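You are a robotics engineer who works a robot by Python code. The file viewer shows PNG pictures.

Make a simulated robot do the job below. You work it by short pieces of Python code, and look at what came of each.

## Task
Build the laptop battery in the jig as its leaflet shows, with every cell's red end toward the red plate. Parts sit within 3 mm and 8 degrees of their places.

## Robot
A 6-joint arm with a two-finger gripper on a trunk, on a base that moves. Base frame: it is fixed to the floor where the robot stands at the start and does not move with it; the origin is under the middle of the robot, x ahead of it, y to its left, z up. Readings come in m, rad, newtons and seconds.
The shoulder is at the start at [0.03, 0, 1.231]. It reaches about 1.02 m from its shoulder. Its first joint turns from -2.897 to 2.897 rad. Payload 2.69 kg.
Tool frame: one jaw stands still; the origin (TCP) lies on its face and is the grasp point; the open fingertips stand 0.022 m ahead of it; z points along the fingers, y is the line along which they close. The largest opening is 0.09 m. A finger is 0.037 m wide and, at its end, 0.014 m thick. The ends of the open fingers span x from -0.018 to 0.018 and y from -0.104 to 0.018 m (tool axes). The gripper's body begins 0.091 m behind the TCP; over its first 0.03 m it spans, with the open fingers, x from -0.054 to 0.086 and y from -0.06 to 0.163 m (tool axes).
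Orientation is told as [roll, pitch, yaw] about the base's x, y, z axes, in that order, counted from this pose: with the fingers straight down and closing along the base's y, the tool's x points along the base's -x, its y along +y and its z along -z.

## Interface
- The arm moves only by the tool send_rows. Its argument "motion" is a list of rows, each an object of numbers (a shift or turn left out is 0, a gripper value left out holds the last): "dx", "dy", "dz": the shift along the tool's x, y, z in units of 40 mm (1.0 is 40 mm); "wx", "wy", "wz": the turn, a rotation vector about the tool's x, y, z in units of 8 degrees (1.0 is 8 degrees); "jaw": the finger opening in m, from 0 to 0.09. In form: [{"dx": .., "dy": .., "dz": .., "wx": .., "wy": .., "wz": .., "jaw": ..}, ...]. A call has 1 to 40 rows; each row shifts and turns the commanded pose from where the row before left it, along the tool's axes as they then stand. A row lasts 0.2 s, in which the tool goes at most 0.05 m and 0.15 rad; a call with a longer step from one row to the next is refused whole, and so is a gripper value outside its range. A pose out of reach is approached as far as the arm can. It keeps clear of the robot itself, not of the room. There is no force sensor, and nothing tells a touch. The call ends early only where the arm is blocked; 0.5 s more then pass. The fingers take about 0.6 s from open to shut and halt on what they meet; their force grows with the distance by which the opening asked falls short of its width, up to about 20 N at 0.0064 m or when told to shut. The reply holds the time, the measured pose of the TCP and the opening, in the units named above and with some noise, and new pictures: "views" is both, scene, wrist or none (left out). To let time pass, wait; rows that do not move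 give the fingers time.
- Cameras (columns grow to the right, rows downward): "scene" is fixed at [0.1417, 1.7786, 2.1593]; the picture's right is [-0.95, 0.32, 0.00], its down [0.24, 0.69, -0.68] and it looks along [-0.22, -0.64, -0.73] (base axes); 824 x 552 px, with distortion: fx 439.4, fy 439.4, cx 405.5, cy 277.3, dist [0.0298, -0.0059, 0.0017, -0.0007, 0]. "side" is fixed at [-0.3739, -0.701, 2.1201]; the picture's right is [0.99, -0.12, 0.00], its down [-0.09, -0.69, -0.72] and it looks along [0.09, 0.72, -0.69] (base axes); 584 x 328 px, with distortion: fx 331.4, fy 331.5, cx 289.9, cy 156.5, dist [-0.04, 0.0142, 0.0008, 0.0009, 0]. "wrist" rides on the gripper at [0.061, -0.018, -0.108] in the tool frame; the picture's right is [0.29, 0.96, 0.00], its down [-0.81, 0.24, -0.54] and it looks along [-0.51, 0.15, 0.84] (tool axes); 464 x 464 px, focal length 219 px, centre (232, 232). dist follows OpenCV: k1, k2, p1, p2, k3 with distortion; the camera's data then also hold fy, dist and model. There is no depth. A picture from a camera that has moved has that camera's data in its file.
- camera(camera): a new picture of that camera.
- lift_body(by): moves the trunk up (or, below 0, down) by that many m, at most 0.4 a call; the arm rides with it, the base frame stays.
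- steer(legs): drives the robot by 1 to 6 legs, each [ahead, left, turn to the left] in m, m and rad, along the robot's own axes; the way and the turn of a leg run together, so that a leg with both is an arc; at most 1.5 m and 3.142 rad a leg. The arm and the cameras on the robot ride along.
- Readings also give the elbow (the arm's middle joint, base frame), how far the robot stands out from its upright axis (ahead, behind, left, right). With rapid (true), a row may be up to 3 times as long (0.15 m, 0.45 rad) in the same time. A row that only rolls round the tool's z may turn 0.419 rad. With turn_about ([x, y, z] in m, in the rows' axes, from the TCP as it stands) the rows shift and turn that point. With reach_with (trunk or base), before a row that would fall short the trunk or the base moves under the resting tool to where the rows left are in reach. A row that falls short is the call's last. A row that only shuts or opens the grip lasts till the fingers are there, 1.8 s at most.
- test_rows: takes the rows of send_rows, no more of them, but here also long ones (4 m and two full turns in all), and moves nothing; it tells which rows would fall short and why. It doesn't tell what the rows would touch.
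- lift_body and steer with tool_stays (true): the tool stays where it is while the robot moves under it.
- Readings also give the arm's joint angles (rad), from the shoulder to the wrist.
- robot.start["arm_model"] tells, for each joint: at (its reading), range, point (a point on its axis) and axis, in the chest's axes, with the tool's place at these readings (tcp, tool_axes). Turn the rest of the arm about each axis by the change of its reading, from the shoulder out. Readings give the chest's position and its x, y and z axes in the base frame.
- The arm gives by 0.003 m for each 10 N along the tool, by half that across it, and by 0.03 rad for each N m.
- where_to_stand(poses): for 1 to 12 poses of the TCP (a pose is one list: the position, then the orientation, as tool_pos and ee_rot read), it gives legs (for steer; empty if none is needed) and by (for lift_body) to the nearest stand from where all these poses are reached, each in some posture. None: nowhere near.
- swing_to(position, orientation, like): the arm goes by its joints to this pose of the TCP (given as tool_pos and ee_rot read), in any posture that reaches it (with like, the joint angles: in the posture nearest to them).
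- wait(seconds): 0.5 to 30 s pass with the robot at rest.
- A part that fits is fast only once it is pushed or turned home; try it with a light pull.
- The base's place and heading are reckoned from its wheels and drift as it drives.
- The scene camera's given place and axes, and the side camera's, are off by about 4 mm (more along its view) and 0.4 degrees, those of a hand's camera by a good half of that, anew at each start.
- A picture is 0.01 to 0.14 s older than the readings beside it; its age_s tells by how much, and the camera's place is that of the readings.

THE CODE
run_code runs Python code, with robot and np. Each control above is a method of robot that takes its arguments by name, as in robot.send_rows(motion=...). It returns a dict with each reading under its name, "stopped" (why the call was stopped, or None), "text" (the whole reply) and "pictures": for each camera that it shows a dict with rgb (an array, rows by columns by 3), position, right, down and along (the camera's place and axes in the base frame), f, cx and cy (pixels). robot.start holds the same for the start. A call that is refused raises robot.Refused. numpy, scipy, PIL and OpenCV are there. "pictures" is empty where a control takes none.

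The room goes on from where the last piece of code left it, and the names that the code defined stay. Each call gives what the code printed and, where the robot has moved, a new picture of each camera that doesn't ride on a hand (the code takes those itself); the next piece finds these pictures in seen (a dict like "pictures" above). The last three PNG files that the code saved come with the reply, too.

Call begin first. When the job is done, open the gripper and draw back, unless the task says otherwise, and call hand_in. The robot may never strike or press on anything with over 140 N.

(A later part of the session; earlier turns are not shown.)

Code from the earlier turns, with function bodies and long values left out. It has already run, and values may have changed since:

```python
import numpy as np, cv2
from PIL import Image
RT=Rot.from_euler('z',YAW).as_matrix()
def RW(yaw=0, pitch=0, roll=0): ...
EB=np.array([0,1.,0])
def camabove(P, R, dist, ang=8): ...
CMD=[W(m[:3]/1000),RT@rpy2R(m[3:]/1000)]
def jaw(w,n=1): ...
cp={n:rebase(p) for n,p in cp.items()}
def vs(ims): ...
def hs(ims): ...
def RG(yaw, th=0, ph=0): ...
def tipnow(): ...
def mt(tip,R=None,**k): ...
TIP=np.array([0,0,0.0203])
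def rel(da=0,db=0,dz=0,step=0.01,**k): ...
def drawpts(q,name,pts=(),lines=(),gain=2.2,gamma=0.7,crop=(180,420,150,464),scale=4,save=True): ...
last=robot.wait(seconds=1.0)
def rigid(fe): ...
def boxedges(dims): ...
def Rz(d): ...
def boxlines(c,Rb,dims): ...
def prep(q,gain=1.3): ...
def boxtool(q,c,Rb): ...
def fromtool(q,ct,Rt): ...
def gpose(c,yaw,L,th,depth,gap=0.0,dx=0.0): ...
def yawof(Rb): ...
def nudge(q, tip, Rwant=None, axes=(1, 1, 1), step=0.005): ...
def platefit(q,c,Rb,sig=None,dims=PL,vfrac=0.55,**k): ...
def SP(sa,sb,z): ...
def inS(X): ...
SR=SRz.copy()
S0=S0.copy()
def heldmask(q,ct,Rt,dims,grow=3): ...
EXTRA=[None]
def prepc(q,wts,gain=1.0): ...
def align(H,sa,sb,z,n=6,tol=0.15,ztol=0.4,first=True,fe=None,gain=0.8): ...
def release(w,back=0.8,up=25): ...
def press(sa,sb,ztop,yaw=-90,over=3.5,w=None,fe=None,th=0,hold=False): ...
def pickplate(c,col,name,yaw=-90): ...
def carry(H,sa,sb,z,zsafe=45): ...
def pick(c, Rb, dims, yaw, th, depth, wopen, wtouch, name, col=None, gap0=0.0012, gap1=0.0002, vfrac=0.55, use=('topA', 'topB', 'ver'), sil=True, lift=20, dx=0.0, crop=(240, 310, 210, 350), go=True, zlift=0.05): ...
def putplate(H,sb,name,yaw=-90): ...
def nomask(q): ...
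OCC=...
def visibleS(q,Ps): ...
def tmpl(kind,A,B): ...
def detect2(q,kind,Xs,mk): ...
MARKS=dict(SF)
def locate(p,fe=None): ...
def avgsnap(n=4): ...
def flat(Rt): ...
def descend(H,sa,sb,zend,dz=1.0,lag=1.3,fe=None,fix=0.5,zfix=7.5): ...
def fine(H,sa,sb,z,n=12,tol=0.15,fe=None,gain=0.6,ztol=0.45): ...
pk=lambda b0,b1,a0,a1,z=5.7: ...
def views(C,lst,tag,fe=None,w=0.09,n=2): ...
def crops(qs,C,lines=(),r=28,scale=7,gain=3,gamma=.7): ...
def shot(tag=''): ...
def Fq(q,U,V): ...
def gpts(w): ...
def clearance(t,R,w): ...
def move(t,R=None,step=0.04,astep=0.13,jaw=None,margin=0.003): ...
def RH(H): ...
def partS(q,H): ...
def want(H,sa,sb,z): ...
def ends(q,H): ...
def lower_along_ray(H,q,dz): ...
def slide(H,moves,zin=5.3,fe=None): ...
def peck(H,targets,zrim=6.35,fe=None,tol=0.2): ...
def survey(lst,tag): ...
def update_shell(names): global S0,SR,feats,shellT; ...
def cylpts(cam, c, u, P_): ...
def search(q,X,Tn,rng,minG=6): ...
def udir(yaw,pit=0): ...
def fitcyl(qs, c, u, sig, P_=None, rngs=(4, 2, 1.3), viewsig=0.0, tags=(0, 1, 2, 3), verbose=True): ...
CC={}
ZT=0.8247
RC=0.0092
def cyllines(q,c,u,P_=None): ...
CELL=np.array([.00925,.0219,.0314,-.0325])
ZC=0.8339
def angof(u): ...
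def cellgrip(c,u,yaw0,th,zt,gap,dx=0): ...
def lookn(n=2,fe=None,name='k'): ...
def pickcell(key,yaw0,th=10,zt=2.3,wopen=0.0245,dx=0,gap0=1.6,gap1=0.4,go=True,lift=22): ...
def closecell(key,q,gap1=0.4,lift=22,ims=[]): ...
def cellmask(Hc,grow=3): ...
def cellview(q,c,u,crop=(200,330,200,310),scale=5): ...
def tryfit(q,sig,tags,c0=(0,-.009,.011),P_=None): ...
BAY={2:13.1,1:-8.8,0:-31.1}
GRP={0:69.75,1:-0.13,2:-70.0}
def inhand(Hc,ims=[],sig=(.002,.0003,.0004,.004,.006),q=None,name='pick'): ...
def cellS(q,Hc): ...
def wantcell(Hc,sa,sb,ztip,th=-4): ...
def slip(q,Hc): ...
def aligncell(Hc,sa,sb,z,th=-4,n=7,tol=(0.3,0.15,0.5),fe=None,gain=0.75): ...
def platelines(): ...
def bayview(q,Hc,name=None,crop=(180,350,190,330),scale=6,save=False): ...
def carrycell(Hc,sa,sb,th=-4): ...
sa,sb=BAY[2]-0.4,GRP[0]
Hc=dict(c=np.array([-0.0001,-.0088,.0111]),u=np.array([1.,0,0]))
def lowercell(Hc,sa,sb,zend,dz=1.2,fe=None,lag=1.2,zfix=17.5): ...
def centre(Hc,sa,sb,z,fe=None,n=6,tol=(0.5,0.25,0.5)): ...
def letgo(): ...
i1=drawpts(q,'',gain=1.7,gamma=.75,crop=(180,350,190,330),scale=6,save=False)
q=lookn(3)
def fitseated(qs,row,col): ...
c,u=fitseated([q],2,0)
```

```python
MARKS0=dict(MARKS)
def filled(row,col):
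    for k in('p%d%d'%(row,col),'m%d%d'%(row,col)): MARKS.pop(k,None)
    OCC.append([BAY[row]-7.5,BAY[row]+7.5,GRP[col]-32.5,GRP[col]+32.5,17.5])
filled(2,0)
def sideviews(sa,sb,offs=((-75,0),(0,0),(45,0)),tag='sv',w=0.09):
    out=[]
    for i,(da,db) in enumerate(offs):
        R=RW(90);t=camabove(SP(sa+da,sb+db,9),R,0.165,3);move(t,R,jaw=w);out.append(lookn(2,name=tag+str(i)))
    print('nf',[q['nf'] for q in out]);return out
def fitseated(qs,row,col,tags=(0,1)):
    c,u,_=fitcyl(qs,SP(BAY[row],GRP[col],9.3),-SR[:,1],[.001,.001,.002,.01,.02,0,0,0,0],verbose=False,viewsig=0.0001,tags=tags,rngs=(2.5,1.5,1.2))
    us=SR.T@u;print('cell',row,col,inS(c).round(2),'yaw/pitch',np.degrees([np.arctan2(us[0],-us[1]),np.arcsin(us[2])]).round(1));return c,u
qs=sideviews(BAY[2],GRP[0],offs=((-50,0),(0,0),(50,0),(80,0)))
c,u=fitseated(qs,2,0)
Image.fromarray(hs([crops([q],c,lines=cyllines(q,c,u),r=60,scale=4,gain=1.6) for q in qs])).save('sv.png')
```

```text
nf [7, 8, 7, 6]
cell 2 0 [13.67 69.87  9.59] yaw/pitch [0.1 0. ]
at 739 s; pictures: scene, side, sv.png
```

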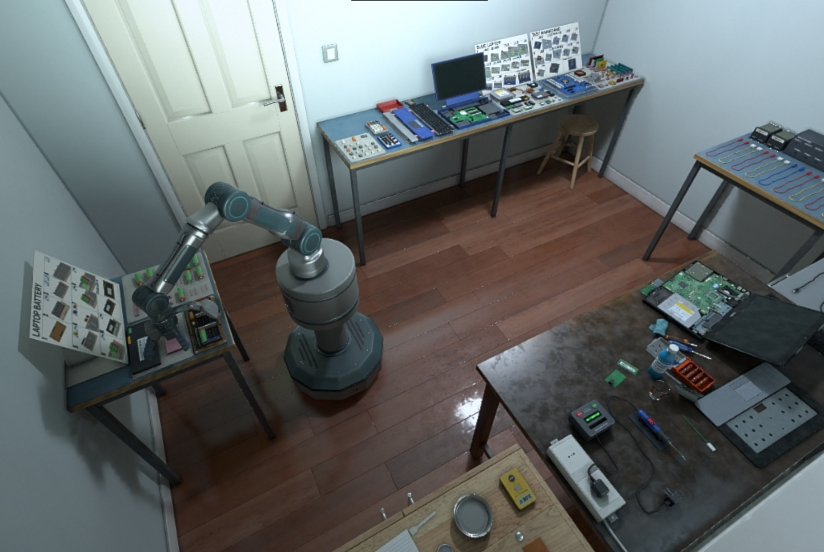

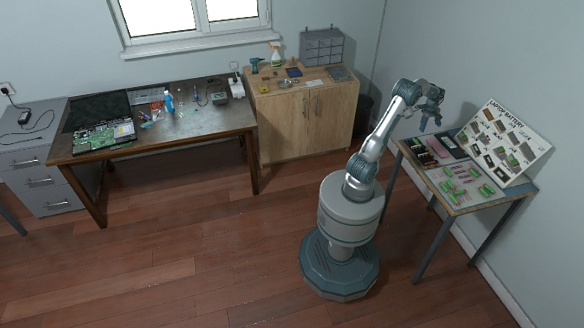

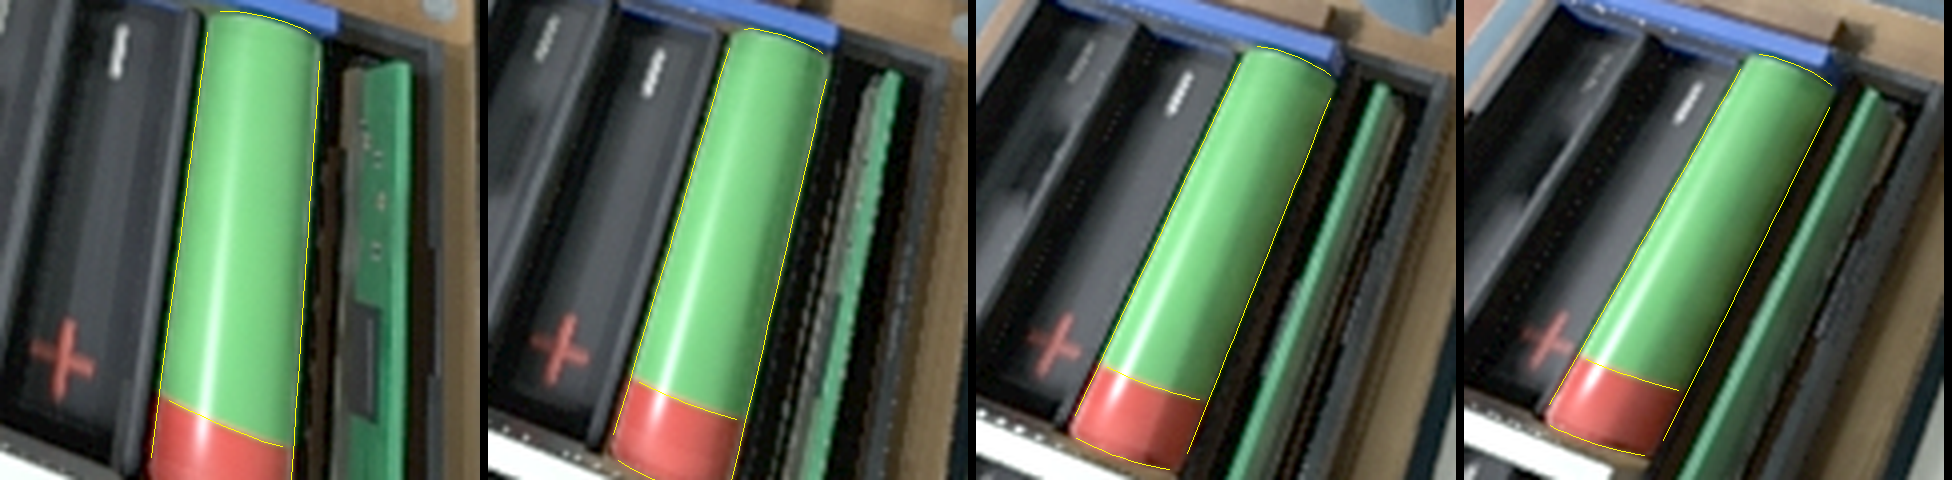

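```python
def presscell(row,col,over=3.5,sa=None):
    sa=BAY[row]+0.3 if sa is None else sa
    R=RG(90+yawof(SR));tip=SP(sa,GRP[col],18.7)-Rz(90)@EB*0.004
    if tipnow()[2]>0.875 or np.linalg.norm((tipnow()-tip)[:2])>0.02: mt(tip+[0,0,0.03],R,step=0.025,jaw=0.0245)
    return press(sa,GRP[col],18.7,yaw=90,over=over)
presscell(2,0)
qs=sideviews(BAY[2],GRP[0],offs=((-50,0),(0,0),(50,0)))
c,u=fitseated(qs,2,0)
```

```text
pressed: tip at z 17.58 (nominal top 18.7), nf 7
nf [7, 8, 7]
cell 2 0 [13.65 70.    9.79] yaw/pitch [ 0.1 -0.1]
at 746 s; pictures: scene, side
```

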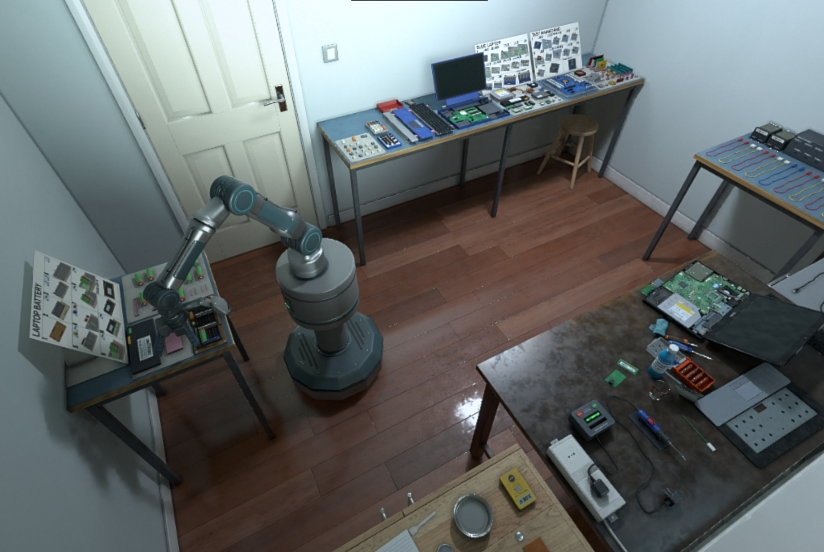

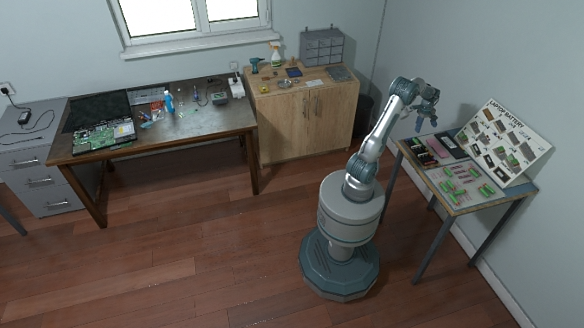

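```python
BAY[2]=13.4
def ringfit(q,ct,ut,tags=(0,1)):
    c,u,_=fitcyl([q],q['tp']+q['tR']@ct,q['tR']@ut,[.002,.0003,0,0,0,0,0,0,0],rngs=(3,2,1.3),verbose=False,tags=tags);return q['tR'].T@(c-q['tp'])
def closecell(key,q,gap1=0.4,lift=22,ims=[]):
    c,u,_=CC[key];ct=q['tR'].T@(c-q['tp']);g=-ct[1]-RC;yh=q['tR'][:,1]*[1,1,0]
    if g*1000>gap1+0.2: rel(*(-yh*(g*1000-gap1)))
    w1=jaw(0.0165,2);w2=jaw(0.009,2);print('widths',w1,w2)
    q=lookn(3);ut=np.array([np.sign((q['tR'].T@u)[0]),0,0.]);ct[1]=-.0088
    ct[2]=((ZC-q['tp'][2])-q['tR'][2,:2]@ct[:2])/q['tR'][2,2]
    c1=ringfit(q,ct,ut);g1=ringfit(q,ct,ut,(0,3))
    rel(dz=4,step=0.002);rel(dz=lift-4,step=0.006)
    q=lookn(3,fe={});c2=ringfit(q,c1,ut);g2=ringfit(q,c1,ut,(0,3))
    print('closed',(c1*1000).round(2),'green %.2f'%(g1[0]*1000),'lifted',(c2*1000).round(2),'green %.2f'%(g2[0]*1000),'w',last['width'])
    Hn=dict(c=np.array([c2[0],-.0088,c2[2]]),u=ut);EXTRA[0]=cellmask(Hn)
    Image.fromarray(hs(list(ims)+[cellview(q,q['tp']+q['tR']@Hn['c'],q['tR']@ut)])).save('pick.png');return Hn
def hop(a,b,R,z=0.89,jaw=None):
    t=tipnow()
    if t[2]<z: mt([t[0],t[1],z],step=0.02)
    mt([a,b,z],R,step=0.035,jaw=jaw)
hop(0.08,0.152,RG(90,10),jaw=0.0245)
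Hc=pickcell('E',90)
```

```text
c [ 90.54 151.48 833.9 ] red toward -90.14 pitch 0.0 shape [  9.25  21.9   31.4  -32.5 ] n 75
  c [ 90.81 152.05 833.9 ] red toward -90.09 pitch 0.0 shape [  9.25  21.9   31.4  -32.5 ] n 75
  c [ 90.28 151.53 833.9 ] red toward -90.27 pitch 0.0 shape [  9.25  21.9   31.4  -32.5 ] n 62
cell in tool [ -0.28 -10.43  10.73] tip above tray 1.57 nf 1
widths 0.0176 0.0162
closed [-0.2  -8.83 10.56] green 0.26 lifted [-0.22 -8.58 10.6 ] green 0.23 w 0.0162
at 758 s; pictures: scene, side
```

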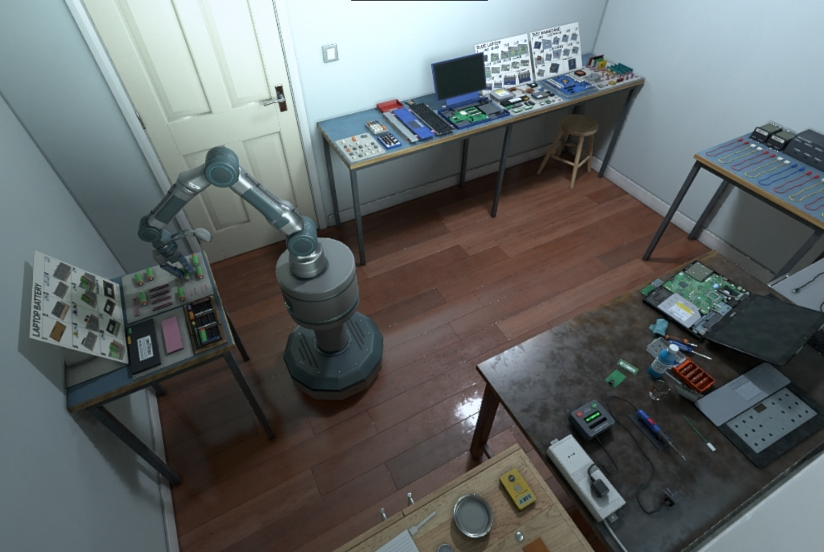

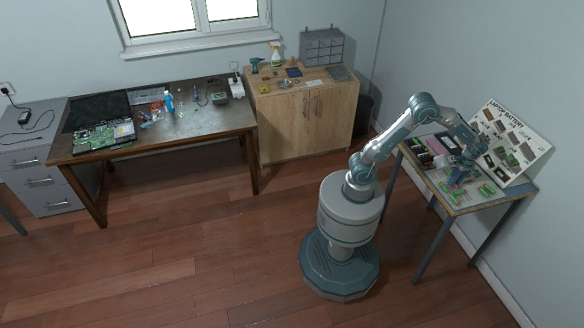

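```python
def refine(Hc,q=None):
    q=lookn(3,fe={}) if q is None else q
    r_=ringfit(q,Hc['c'],Hc['u']);g_=ringfit(q,Hc['c'],Hc['u'],(0,3));dz=np.clip(0.5*((g_[0]-r_[0])*Hc['u'][0]+0.0001)/0.47*Hc['u'][0],-.001,.001)
    c=Hc['c']+[0,0,dz];c[0]=ringfit(q,c,Hc['u'])[0];print('refined',(c*1000).round(2));return dict(c=c,u=Hc['u'])
Hc=refine(Hc)
def lowercell(Hc,sa,sb,zend,dz=1.3,fe=None,lag=1.3):
    q=lookn(2,fe);b,e,zc=cellS(q,Hc);s0=slip(q,Hc)
    while zc>zend+0.05:
        d=np.array([sa,sb])-b[:2];d=np.where(np.abs(d)>[0.35,0.2],0.35*d,0)
        s_=min(dz,zc-zend);zc-=s_;rel(d[0],d[1],-s_)
        q=lookn(2,fe);b,e,zt=cellS(q,Hc);s=slip(q,Hc)-s0
        print('  want %.1f tip %.2f'%(zc,zt),b.round(2),e.round(1),'slip',s,'nf',q['nf'],'w',last['width'])
        if zt-zc>lag or abs(s[0])>0.2 or abs(s[1])>1.5: print('  touching?');return q,False
    return q,True
def plain(q,crop=(180,350,190,330),scale=5): return drawpts(q,'',gain=1.7,gamma=.75,crop=crop,scale=scale,save=False)
def placecell(Hc,row,col,zend=10.7,fe=None,tag='bay'):
    sa,sb=BAY[row]-0.4,GRP[col]
    carrycell(Hc,sa,sb);q=aligncell(Hc,sa,sb,20.0,fe=fe,tol=(0.4,0.2,0.6));ims=[bayview(q,Hc,scale=4)]
    q,ok=lowercell(Hc,sa,sb,zend,fe=fe)
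    if ok: q=centre(Hc,sa,sb,zend,fe=fe)
    ims.append(bayview(q,Hc,scale=4))
    if ok:
        q=letgo();ims.append(plain(q,scale=4));filled(row,col);rel(dz=6,step=0.003);rel(dz=14,step=0.01)
    Image.fromarray(hs(ims)).save(tag+'.png');return ok
ok=placecell(Hc,1,0)
```

```text
refined [-0.46 -8.8  11.21]
aligned [-9.47 69.72 29.7 ] yaw/pitch [-0.05  0.1 ] tip z 20.03 nf 7 rms 0.13 tries 2 slip [0.09 0.2 ]
  want 18.7 tip 18.44 [-9.27 68.88 28.12] [-0.1  0. ] slip [ 0.02 -0.02] nf 7 w 0.0162
  want 17.4 tip 17.60 [-9.54 69.36 27.28] [-0.1  0.1] slip [0.01 0.23] nf 7 w 0.0162
  want 16.1 tip 15.72 [-9.49 69.87 25.39] [-0.1  0.1] slip [0.  0.2] nf 7 w 0.0162
  want 14.8 tip 14.15 [-9.01 69.84 23.83] [-0.1  0.1] slip [ 0.01 -0.19] nf 7 w 0.0162
  want 13.5 tip 13.73 [-9.55 70.22 23.41] [-0.1  0.1] slip [-0.01 -0.19] nf 7 w 0.0162
  want 12.2 tip 12.06 [-9.58 69.33 21.73] [-0.1  0.1] slip [ 0.02 -0.04] nf 7 w 0.0162
  want 10.9 tip 10.76 [-9.1  69.21 20.44] [-0.1  0.1] slip [ 0.   -0.74] nf 7 w 0.0162
  want 10.7 tip 10.30 [-9.71 69.6  19.98] [-0.1  0.1] slip [ 0.   -0.55] nf 7 w 0.0162
centred [-9.36 69.64 20.4 ] tip 10.73 nf 7 tries 2
open 0.0204
at 772 s; pictures: scene, side, bay.png
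```

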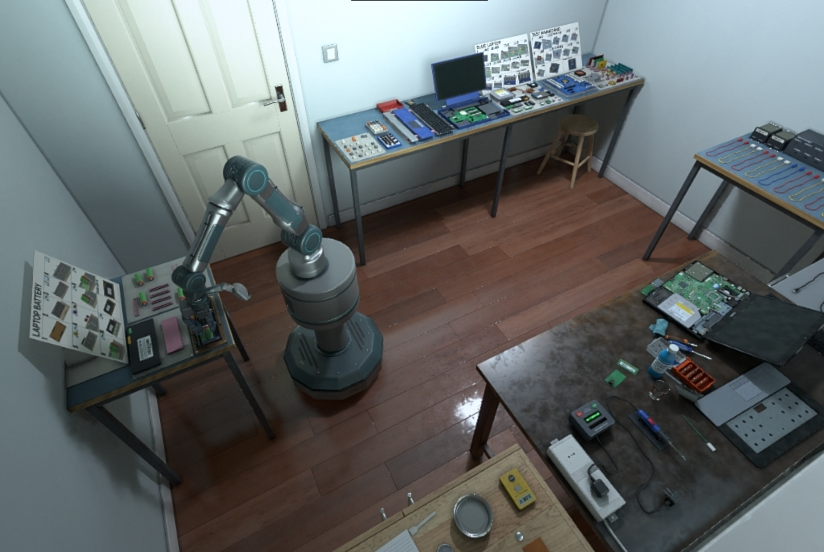

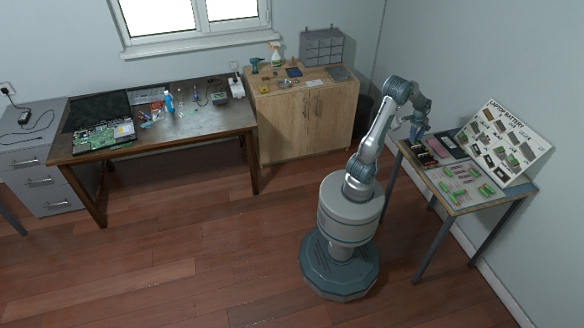

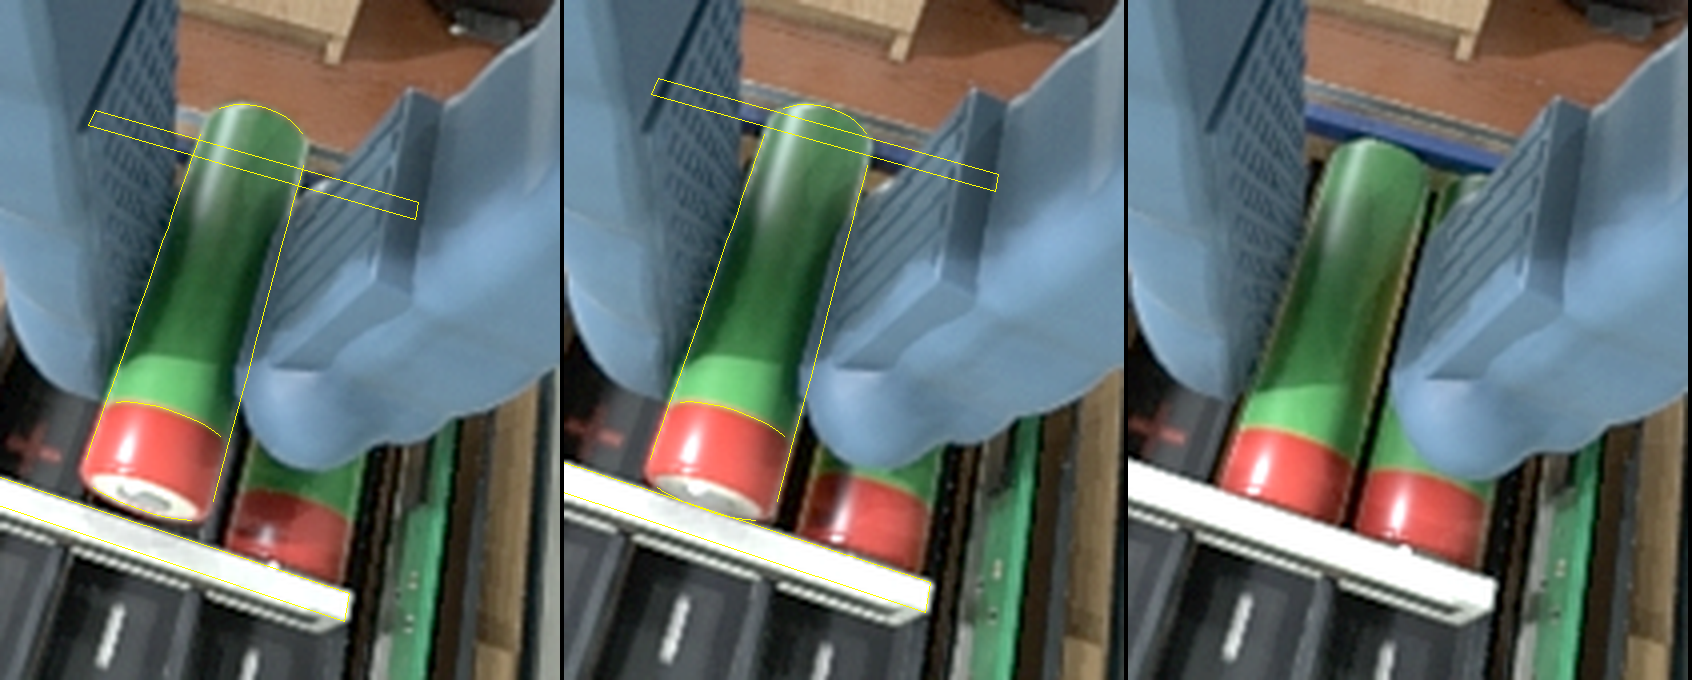

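```python
def checkcells(lst,tag='sv',offs=((-45,0),(0,0),(45,0))):
    col=lst[0][1];sa=np.mean([BAY[r] for r,c in lst]);qs=sideviews(sa,GRP[col]-8,offs=offs);L=[[] for q in qs];out=[]
    for r,c_ in lst:
        c,u=fitseated(qs,r,c_);out.append((c,u))
        for j,q in enumerate(qs): L[j]+=cyllines(q,c,u)
    C=SP(sa,GRP[col],12)
    Image.fromarray(vs([hs([crops([q],C,lines=L[j]*k,r=68,scale=4,gain=1.5) for j,q in enumerate(qs)]) for k in(1,0)])).save(tag+'.png');return out
o=checkcells([(1,0),(2,0)])
```

```text
nf [6, 5, 5]
cell 1 0 [-8.81 69.68 11.26] yaw/pitch [-0.1  0.1]
cell 2 0 [12.98 70.07 10.89] yaw/pitch [0.  0.1]
at 775 s; pictures: scene, side, sv.png
```

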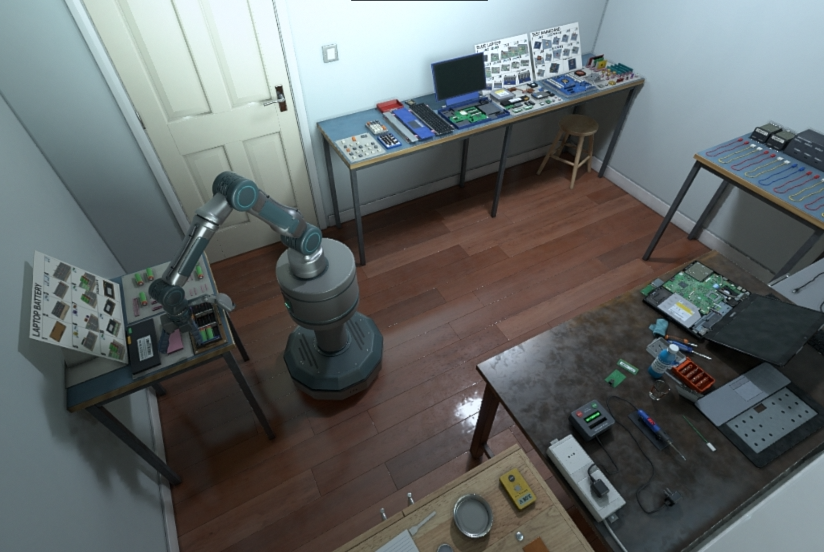

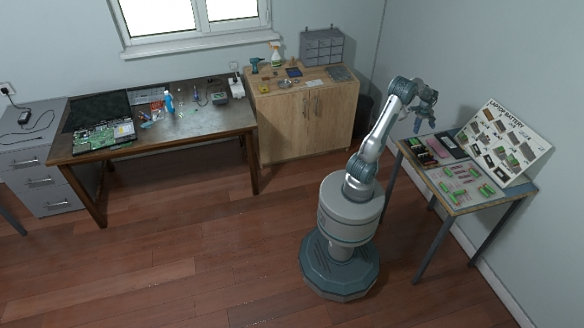

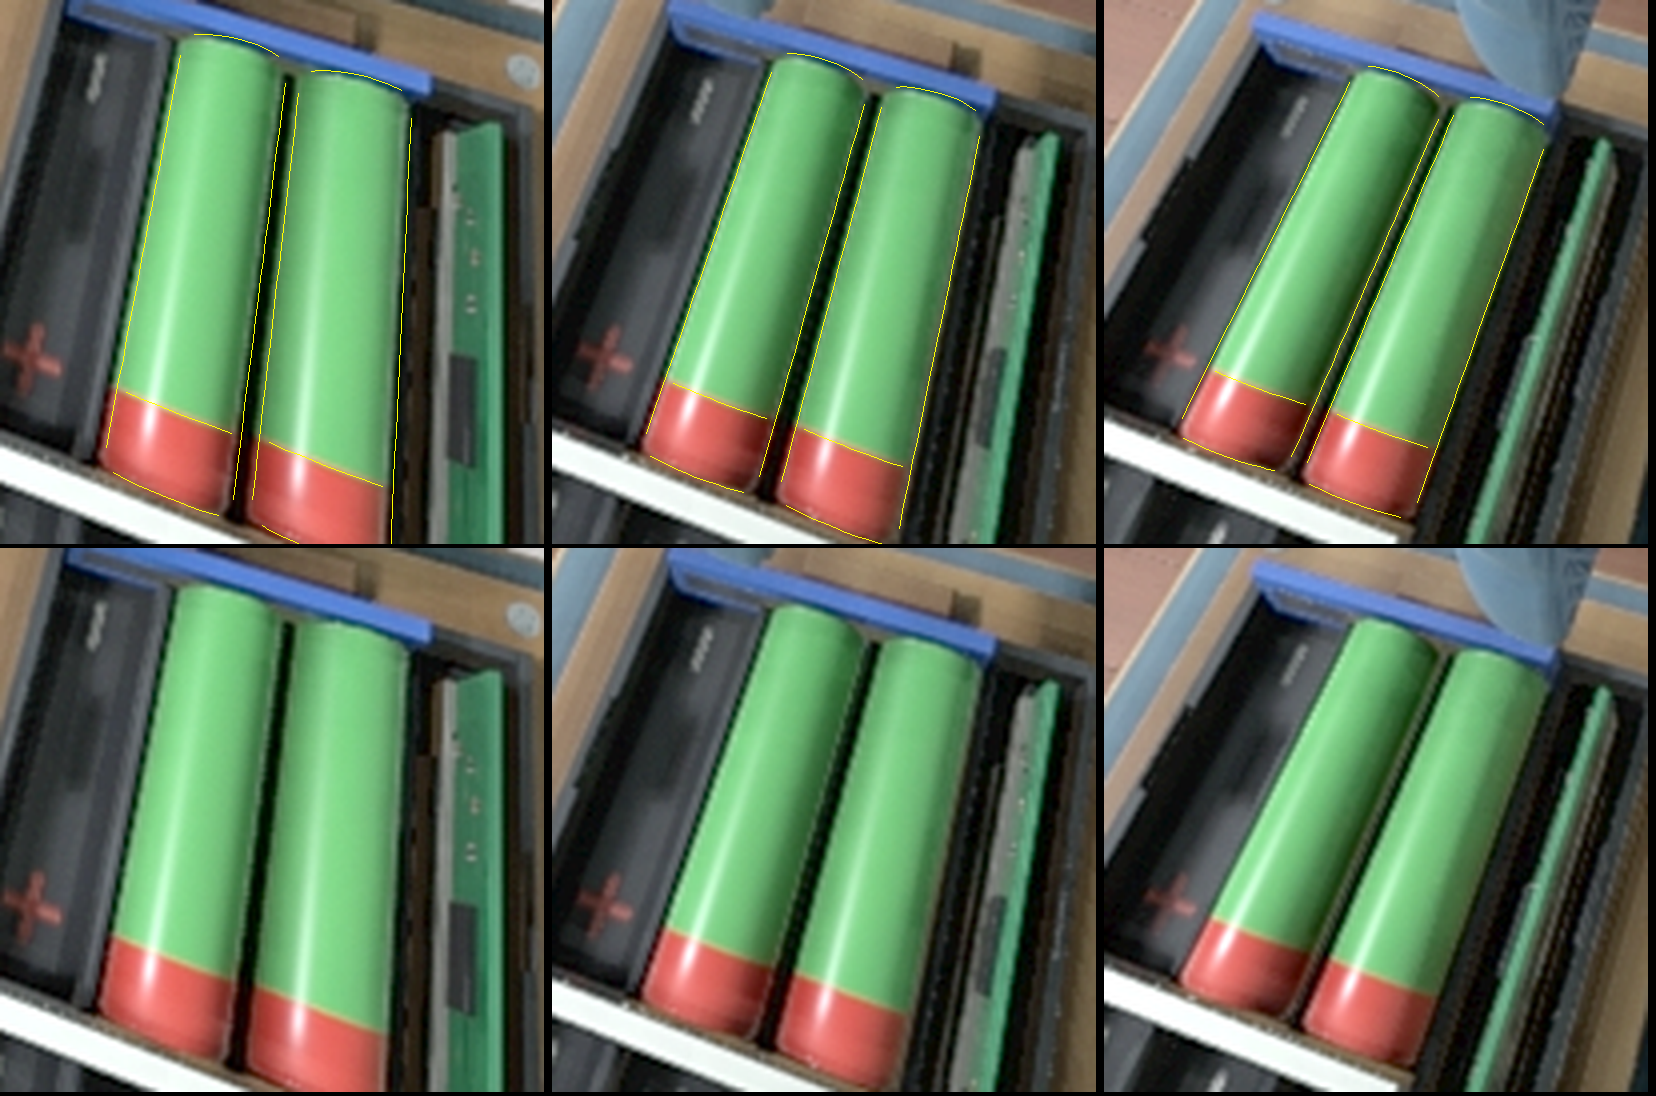

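```python
presscell(1,0)
hop(0.04,0.064,RG(90,10),jaw=0.0245)
def pickcell(key,yaw0,th=10,zt=2.3,wopen=0.0245,dx=0,gap0=1.6,gap1=0.4,go=True,lift=22):
    c,u,_=CC[key];c=np.r_[c[:2],ZC];ims=[]
    tip,R=cellgrip(c,u,yaw0,th,zt,gap0,dx)
    mt(tip+[0,0,0.045],R,step=0.03,jaw=wopen);mt(tip+[0,0,0.021],R,step=0.015)
    for dz in(0.010,0.0):
        q=lookn();c,u,_=fitcyl([q],c,u,[.002,.002,0,.04,0,0,0,0,0]);ims.append(cellview(q,c,u,scale=4))
        tip,R=cellgrip(c,u,yaw0,th,zt,gap0,dx);nudge(q,tip+[0,0,dz],R,step=0.005)
    q=lookn();c,u,_=fitcyl([q],c,u,[.001,.001,0,.02,0,0,0,0,0],rngs=(2,1.3));ims.append(cellview(q,c,u,scale=4));CC[key]=(c,u,CELL)
    print('cell in tool',(q['tR'].T@(c-q['tp'])*1000).round(2),'tip above tray',round((q['tip'][2]-ZT)*1000,2),'nf',q['nf'])
    if not go: Image.fromarray(hs(ims)).save('pick.png');return
    return refine(closecell(key,q,gap1,lift,ims))
def cellview(q,c,u,crop=(200,330,200,310),scale=4): return drawpts(q,'',lines=cyllines(q,c,u),gain=1.5,gamma=.8,crop=crop,scale=scale,save=False)
Hc=pickcell('I',90,dx=-2.5)
```

```text
pressed: tip at z 17.63 (nominal top 18.7), nf 7
  c [ 48.92  63.62 833.9 ] red toward -90.16 pitch 0.0 shape [  9.25  21.9   31.4  -32.5 ] n 75
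  c [ 48.28  63.35 833.9 ] red toward -90.13 pitch 0.0 shape [  9.25  21.9   31.4  -32.5 ] n 76
  c [ 48.5   64.64 833.9 ] red toward -90.2 pitch 0.0 shape [  9.25  21.9   31.4  -32.5 ] n 60
cell in tool [ -2.44 -10.86  10.36] tip above tray 1.33 nf 0
widths 0.0169 0.016
closed [-1.7  -9.02 11.08] green -1.32 lifted [-1.74 -9.03 11.07] green -1.20 w 0.016
refined [-1.95 -8.8  11.75]
at 792 s; pictures: scene, side, pick.png
```

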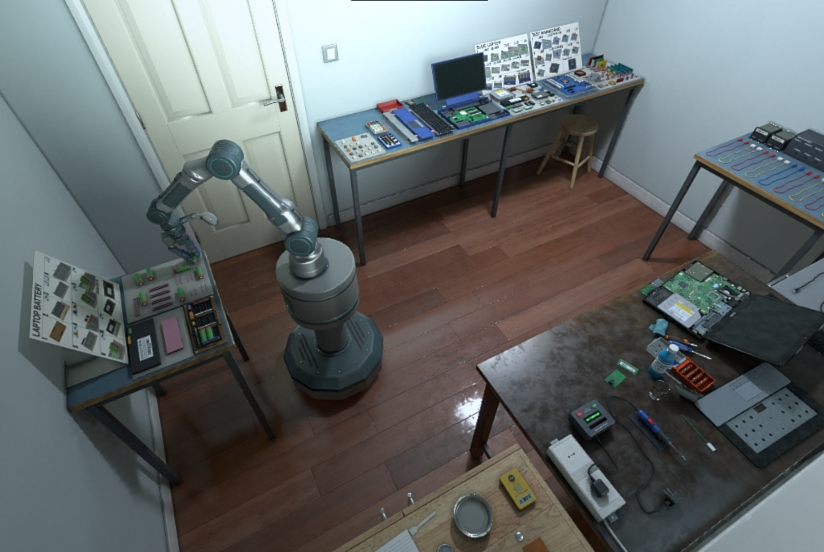

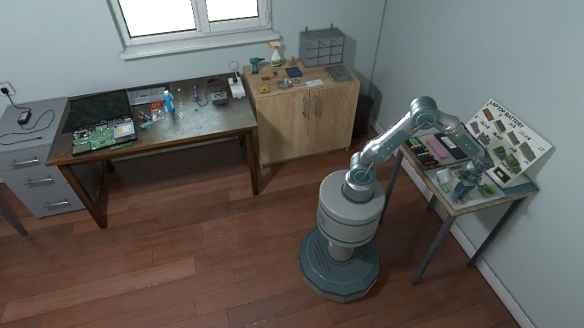

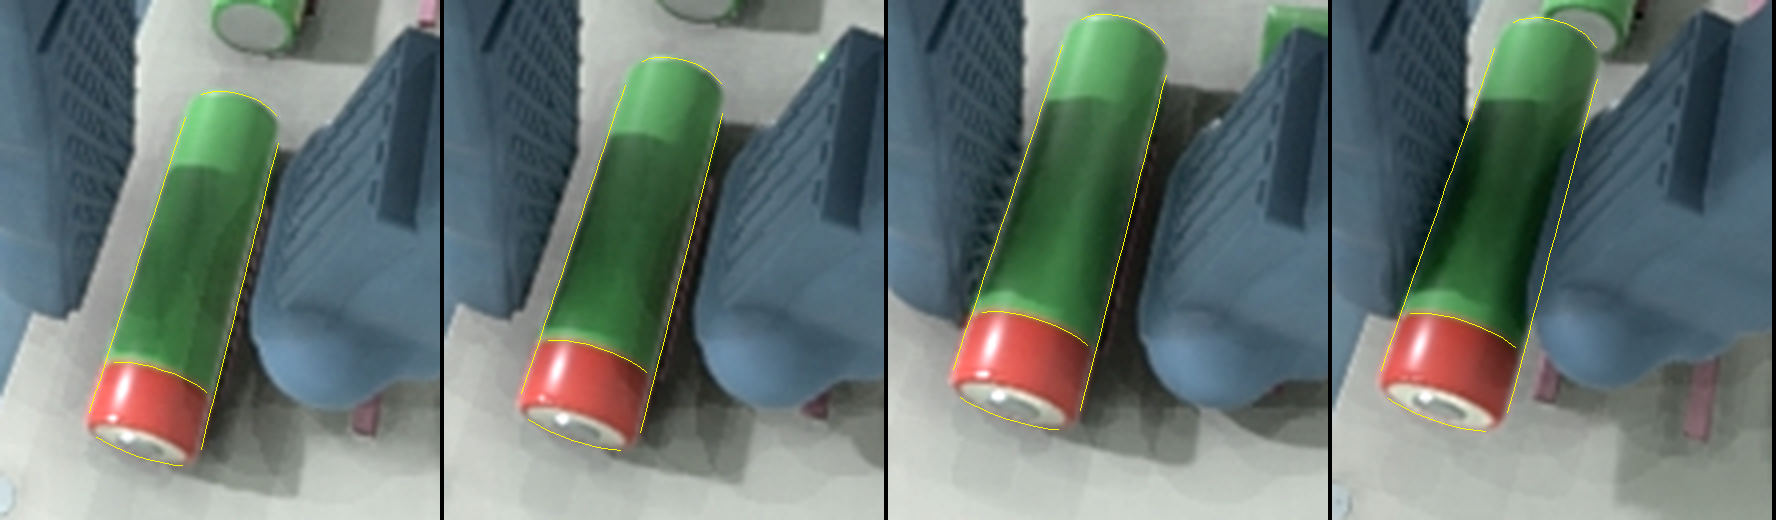

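```python
ok=placecell(Hc,0,0,zend=12.9)
if ok: o=checkcells([(0,0),(1,0),(2,0)])
```

```text
aligned [-31.35  69.9   29.  ] yaw/pitch [-0.23 -0.03] tip z 19.88 nf 5 rms 0.1 tries 5 slip [ 0.02 -0.05]
  want 18.6 tip 18.35 [-31.75  70.    27.47] [-0.2 -0.1] slip [-0.02 -0.02] nf 5 w 0.016
  want 17.3 tip 16.63 [-30.94  69.91  25.74] [-0.3 -0. ] slip [-0.03 -0.01] nf 5 w 0.016
  want 16.0 tip 16.17 [-32.06  69.77  25.29] [-0.3 -0. ] slip [-0.01 -0.13] nf 5 w 0.016
  want 14.7 tip 14.28 [-31.52  70.02  23.41] [-0.3  0. ] slip [-0.01  0.07] nf 5 w 0.016
  want 13.4 tip 12.80 [-31.07  70.02  21.92] [-0.2  0. ] slip [ 0.01 -0.16] nf 5 w 0.016
  want 12.9 tip 12.90 [-31.2   69.91  22.02] [-0.2 -0. ] slip [ 0.   -0.16] nf 5 w 0.016
centred [-31.2   69.92  22.03] tip 12.91 nf 5 tries 1
open 0.0201
nf [3, 4, 4]
cell 0 0 [-30.75  69.54  10.4 ] yaw/pitch [-0.1  0. ]
cell 1 0 [-8.85 69.72 11.74] yaw/pitch [-0.2  0.1]
cell 2 0 [12.88 70.13 10.83] yaw/pitch [-0.  0.]
at 809 s; pictures: scene, side, bay.png, sv.png
```

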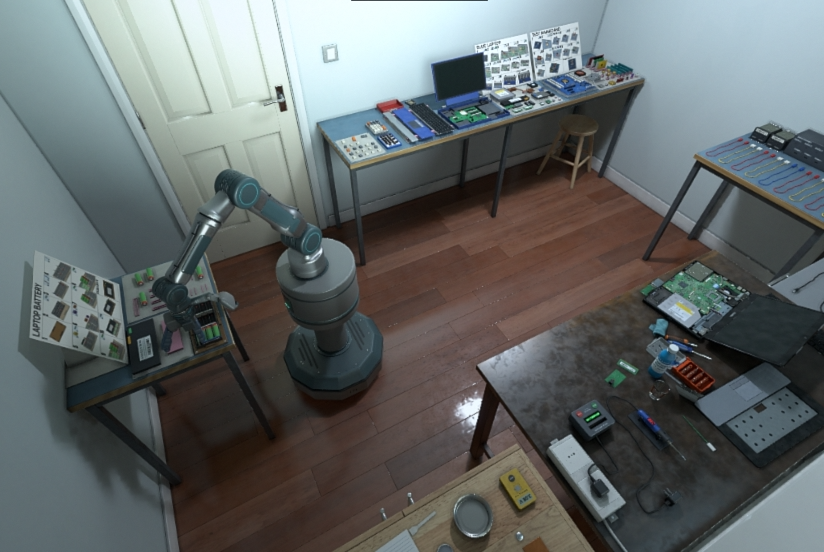

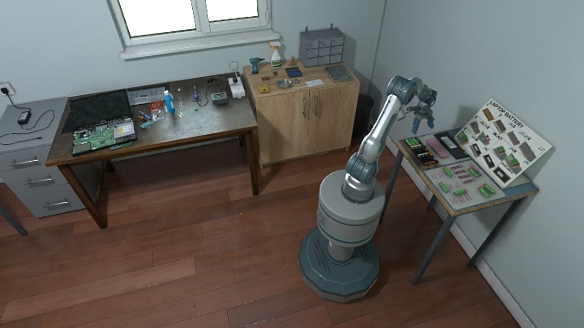

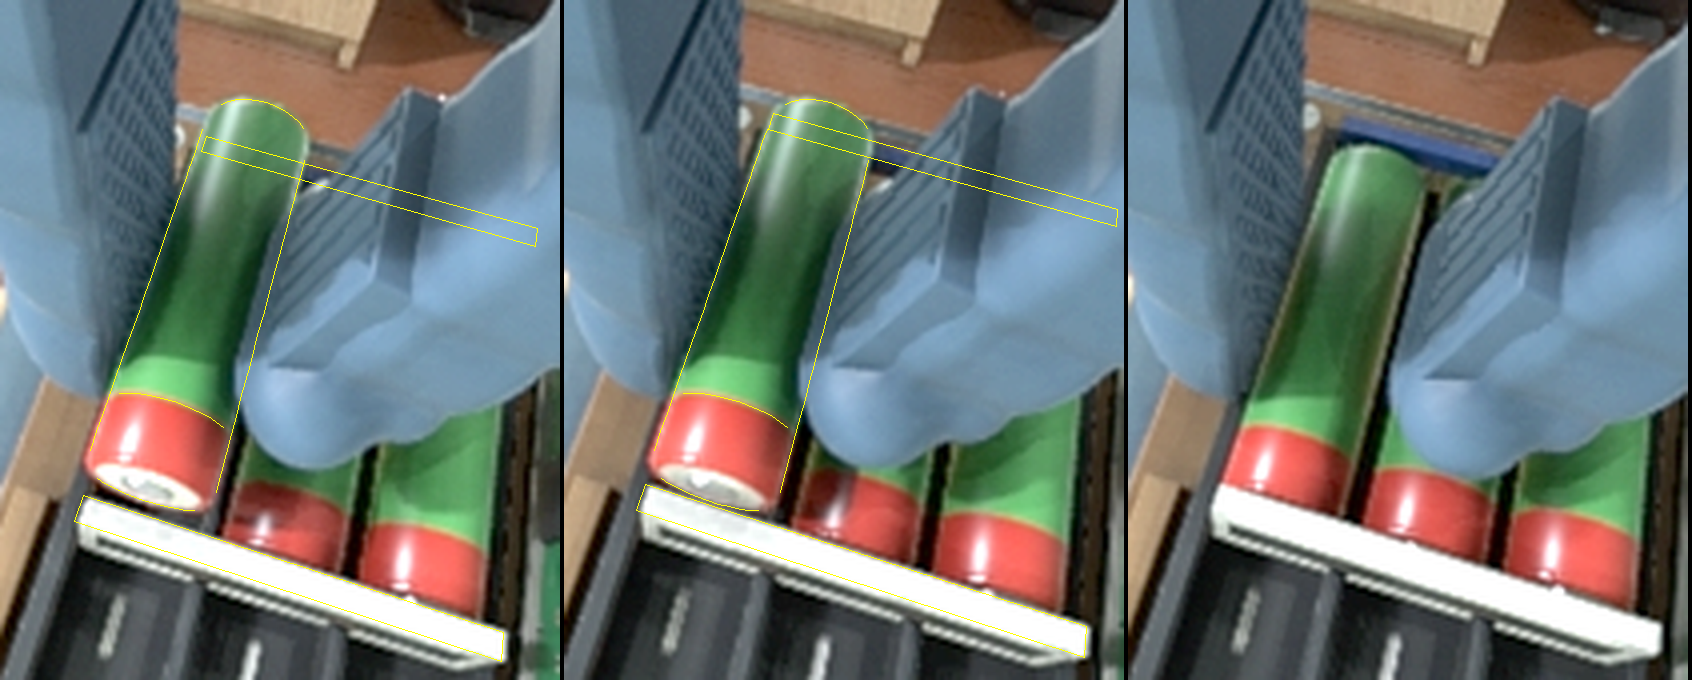

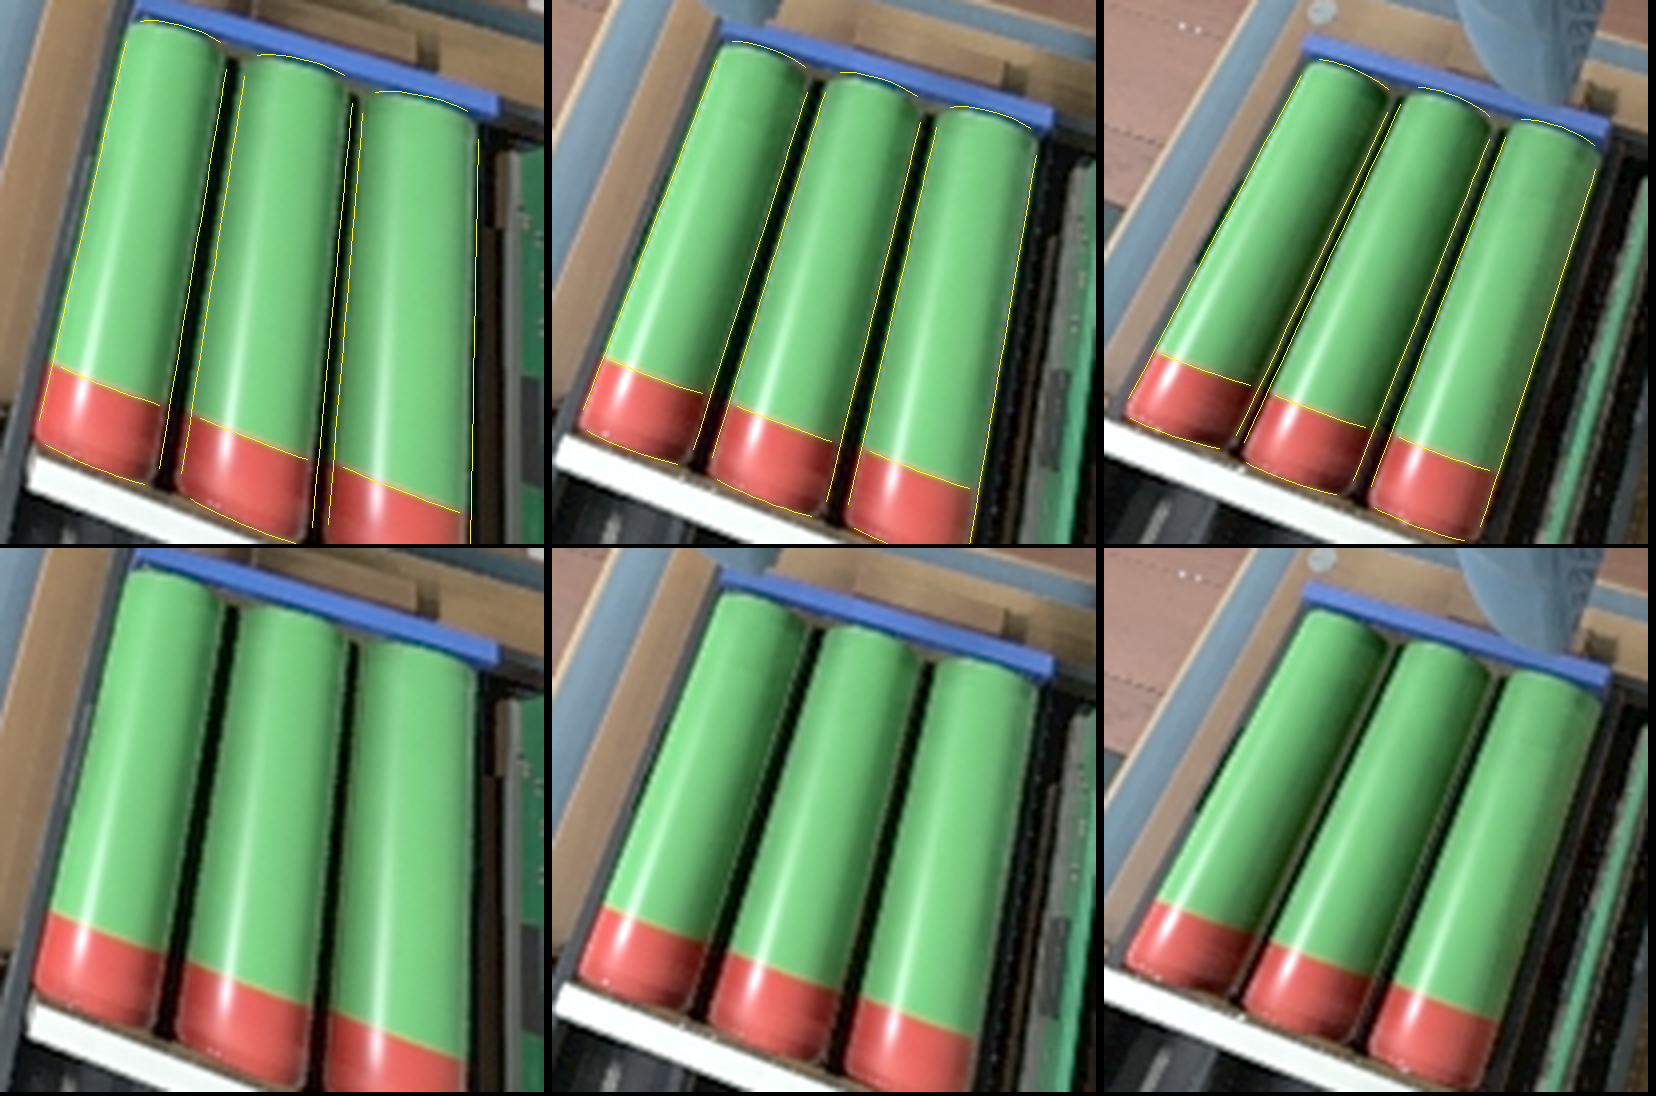

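```python
presscell(0,0)
hop(0.10,0.36,RG(90,10),z=0.90,jaw=0.0245)
hop(0.12,0.30,RG(0,10),z=0.90)
hop(0.14,0.241,RG(-90,10),z=0.89)
print(last['joints'] if 'joints' in last else [k for k in last])
Hc=pickcell('D',-90)
```

```text
pressed: tip at z 17.70 (nominal top 18.7), nf 5
['stopped', 'text', 'time', 'tool_pos', 'ee_rot', 'width', 'joint angles', 'elbow', "joints allow a turn about the tool's z of", 'trunk travel left (down, up)', 'robot x, y, heading', 'stands out', 'chest position', 'chest axes', 'pictures']
  c [132.57 240.16 833.9 ] red toward 89.83 pitch 0.0 shape [  9.25  21.9   31.4  -32.5 ] n 58
  c [132.28 240.38 833.9 ] red toward 89.92 pitch 0.0 shape [  9.25  21.9   31.4  -32.5 ] n 76
  c [132.04 240.51 833.9 ] red toward 89.7 pitch 0.0 shape [  9.25  21.9   31.4  -32.5 ] n 64
cell in tool [  0.18 -10.6   11.39] tip above tray 2.22 nf 1
widths 0.0169 0.0163
closed [-0.4  -8.61 12.31] green -0.62 lifted [-0.41 -8.37 12.36] green -0.64 w 0.0163
refined [-0.38 -8.8  12.18]
at 830 s; pictures: scene, side, pick.png
```

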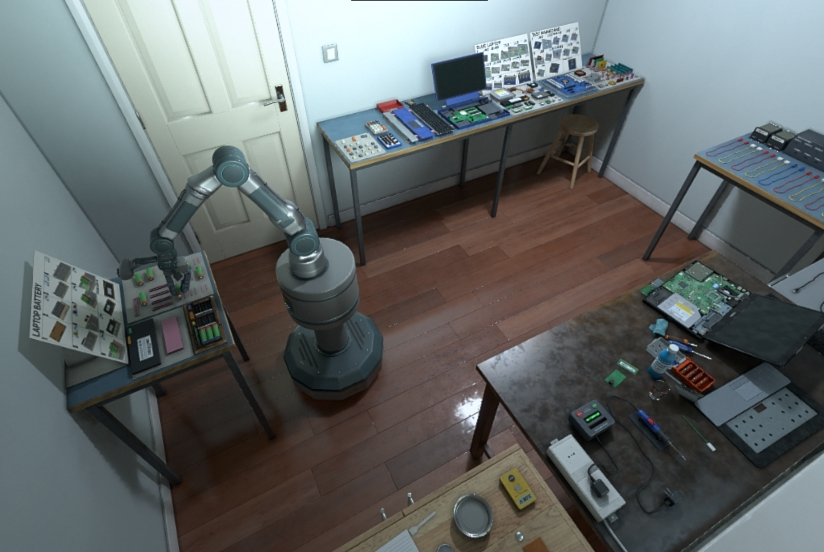

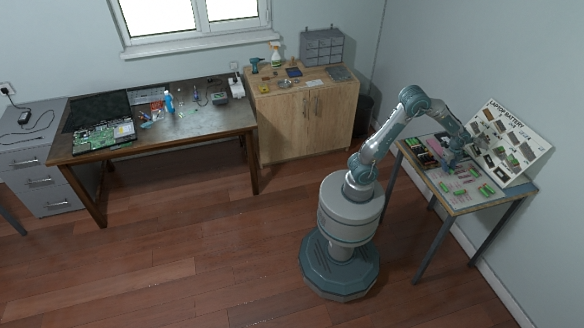

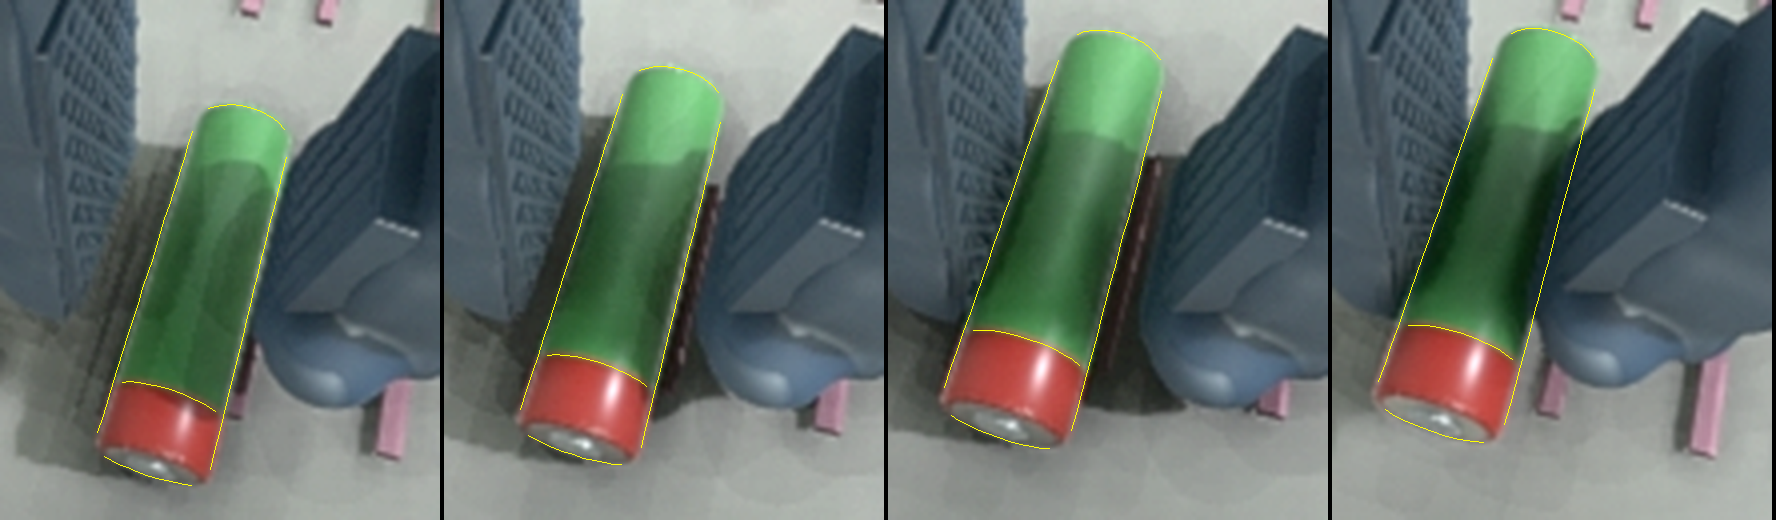

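```python
def turnback(frm=-90):
    t=tipnow();hop(t[0],t[1],CMD[1],z=0.89)
    if frm==-180: hop(0.10,0.20,RG(-90,6),z=0.895)
    hop(0.10,0.28,RG(0,3),z=0.895);hop(0.09,0.36,RG(90,-4),z=0.895)
    q=lookn(2,fe={});print('after turning',slip(q,Hc),last['width'])
turnback()
ok=placecell(Hc,2,1)
if ok: o=checkcells([(2,1)])
```

```text
after turning [-0.01 -0.77] 0.0163
aligned [12.81 -0.57 28.95] yaw/pitch [0.15 0.1 ] tip z 20.21 nf 8 rms 0.1 tries 7 slip [ 0.03 -0.33]
  want 18.9 tip 18.56 [13.28 -0.1  27.3 ] [0.1 0.1] slip [0.   0.05] nf 8 w 0.0163
  want 17.6 tip 17.45 [13.26 -0.21 26.17] [0.2 0. ] slip [-0.01 -0.12] nf 8 w 0.0163
  want 16.3 tip 15.98 [12.85 -0.24 24.7 ] [0.2 0.1] slip [-0.02 -0.21] nf 8 w 0.0163
  want 15.0 tip 14.47 [13.32 -0.58 23.19] [0.2 0. ] slip [-0.01 -0.24] nf 8 w 0.0163
  want 13.7 tip 14.05 [13.15  0.37 22.78] [0.2 0.1] slip [-0.01 -0.3 ] nf 8 w 0.0163
  want 12.4 tip 11.89 [13.09  0.43 20.61] [0.1 0. ] slip [ 0.   -0.23] nf 8 w 0.0163
  want 11.1 tip 11.37 [12.78 -0.67 20.09] [0.2 0.1] slip [-0.02 -0.27] nf 8 w 0.0163
  want 10.7 tip 10.87 [12.99 -0.93 19.61] [0.2 0. ] slip [ 0.  -0.3] nf 8 w 0.0163
centred [13.08  0.05 19.04] tip 10.32 nf 8 tries 2
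open 0.0205
nf [8, 8, 7]
cell 2 1 [13.51 -0.34 11.34] yaw/pitch [ 0.2 -0. ]
at 854 s; pictures: scene, side, bay.png, sv.png
```

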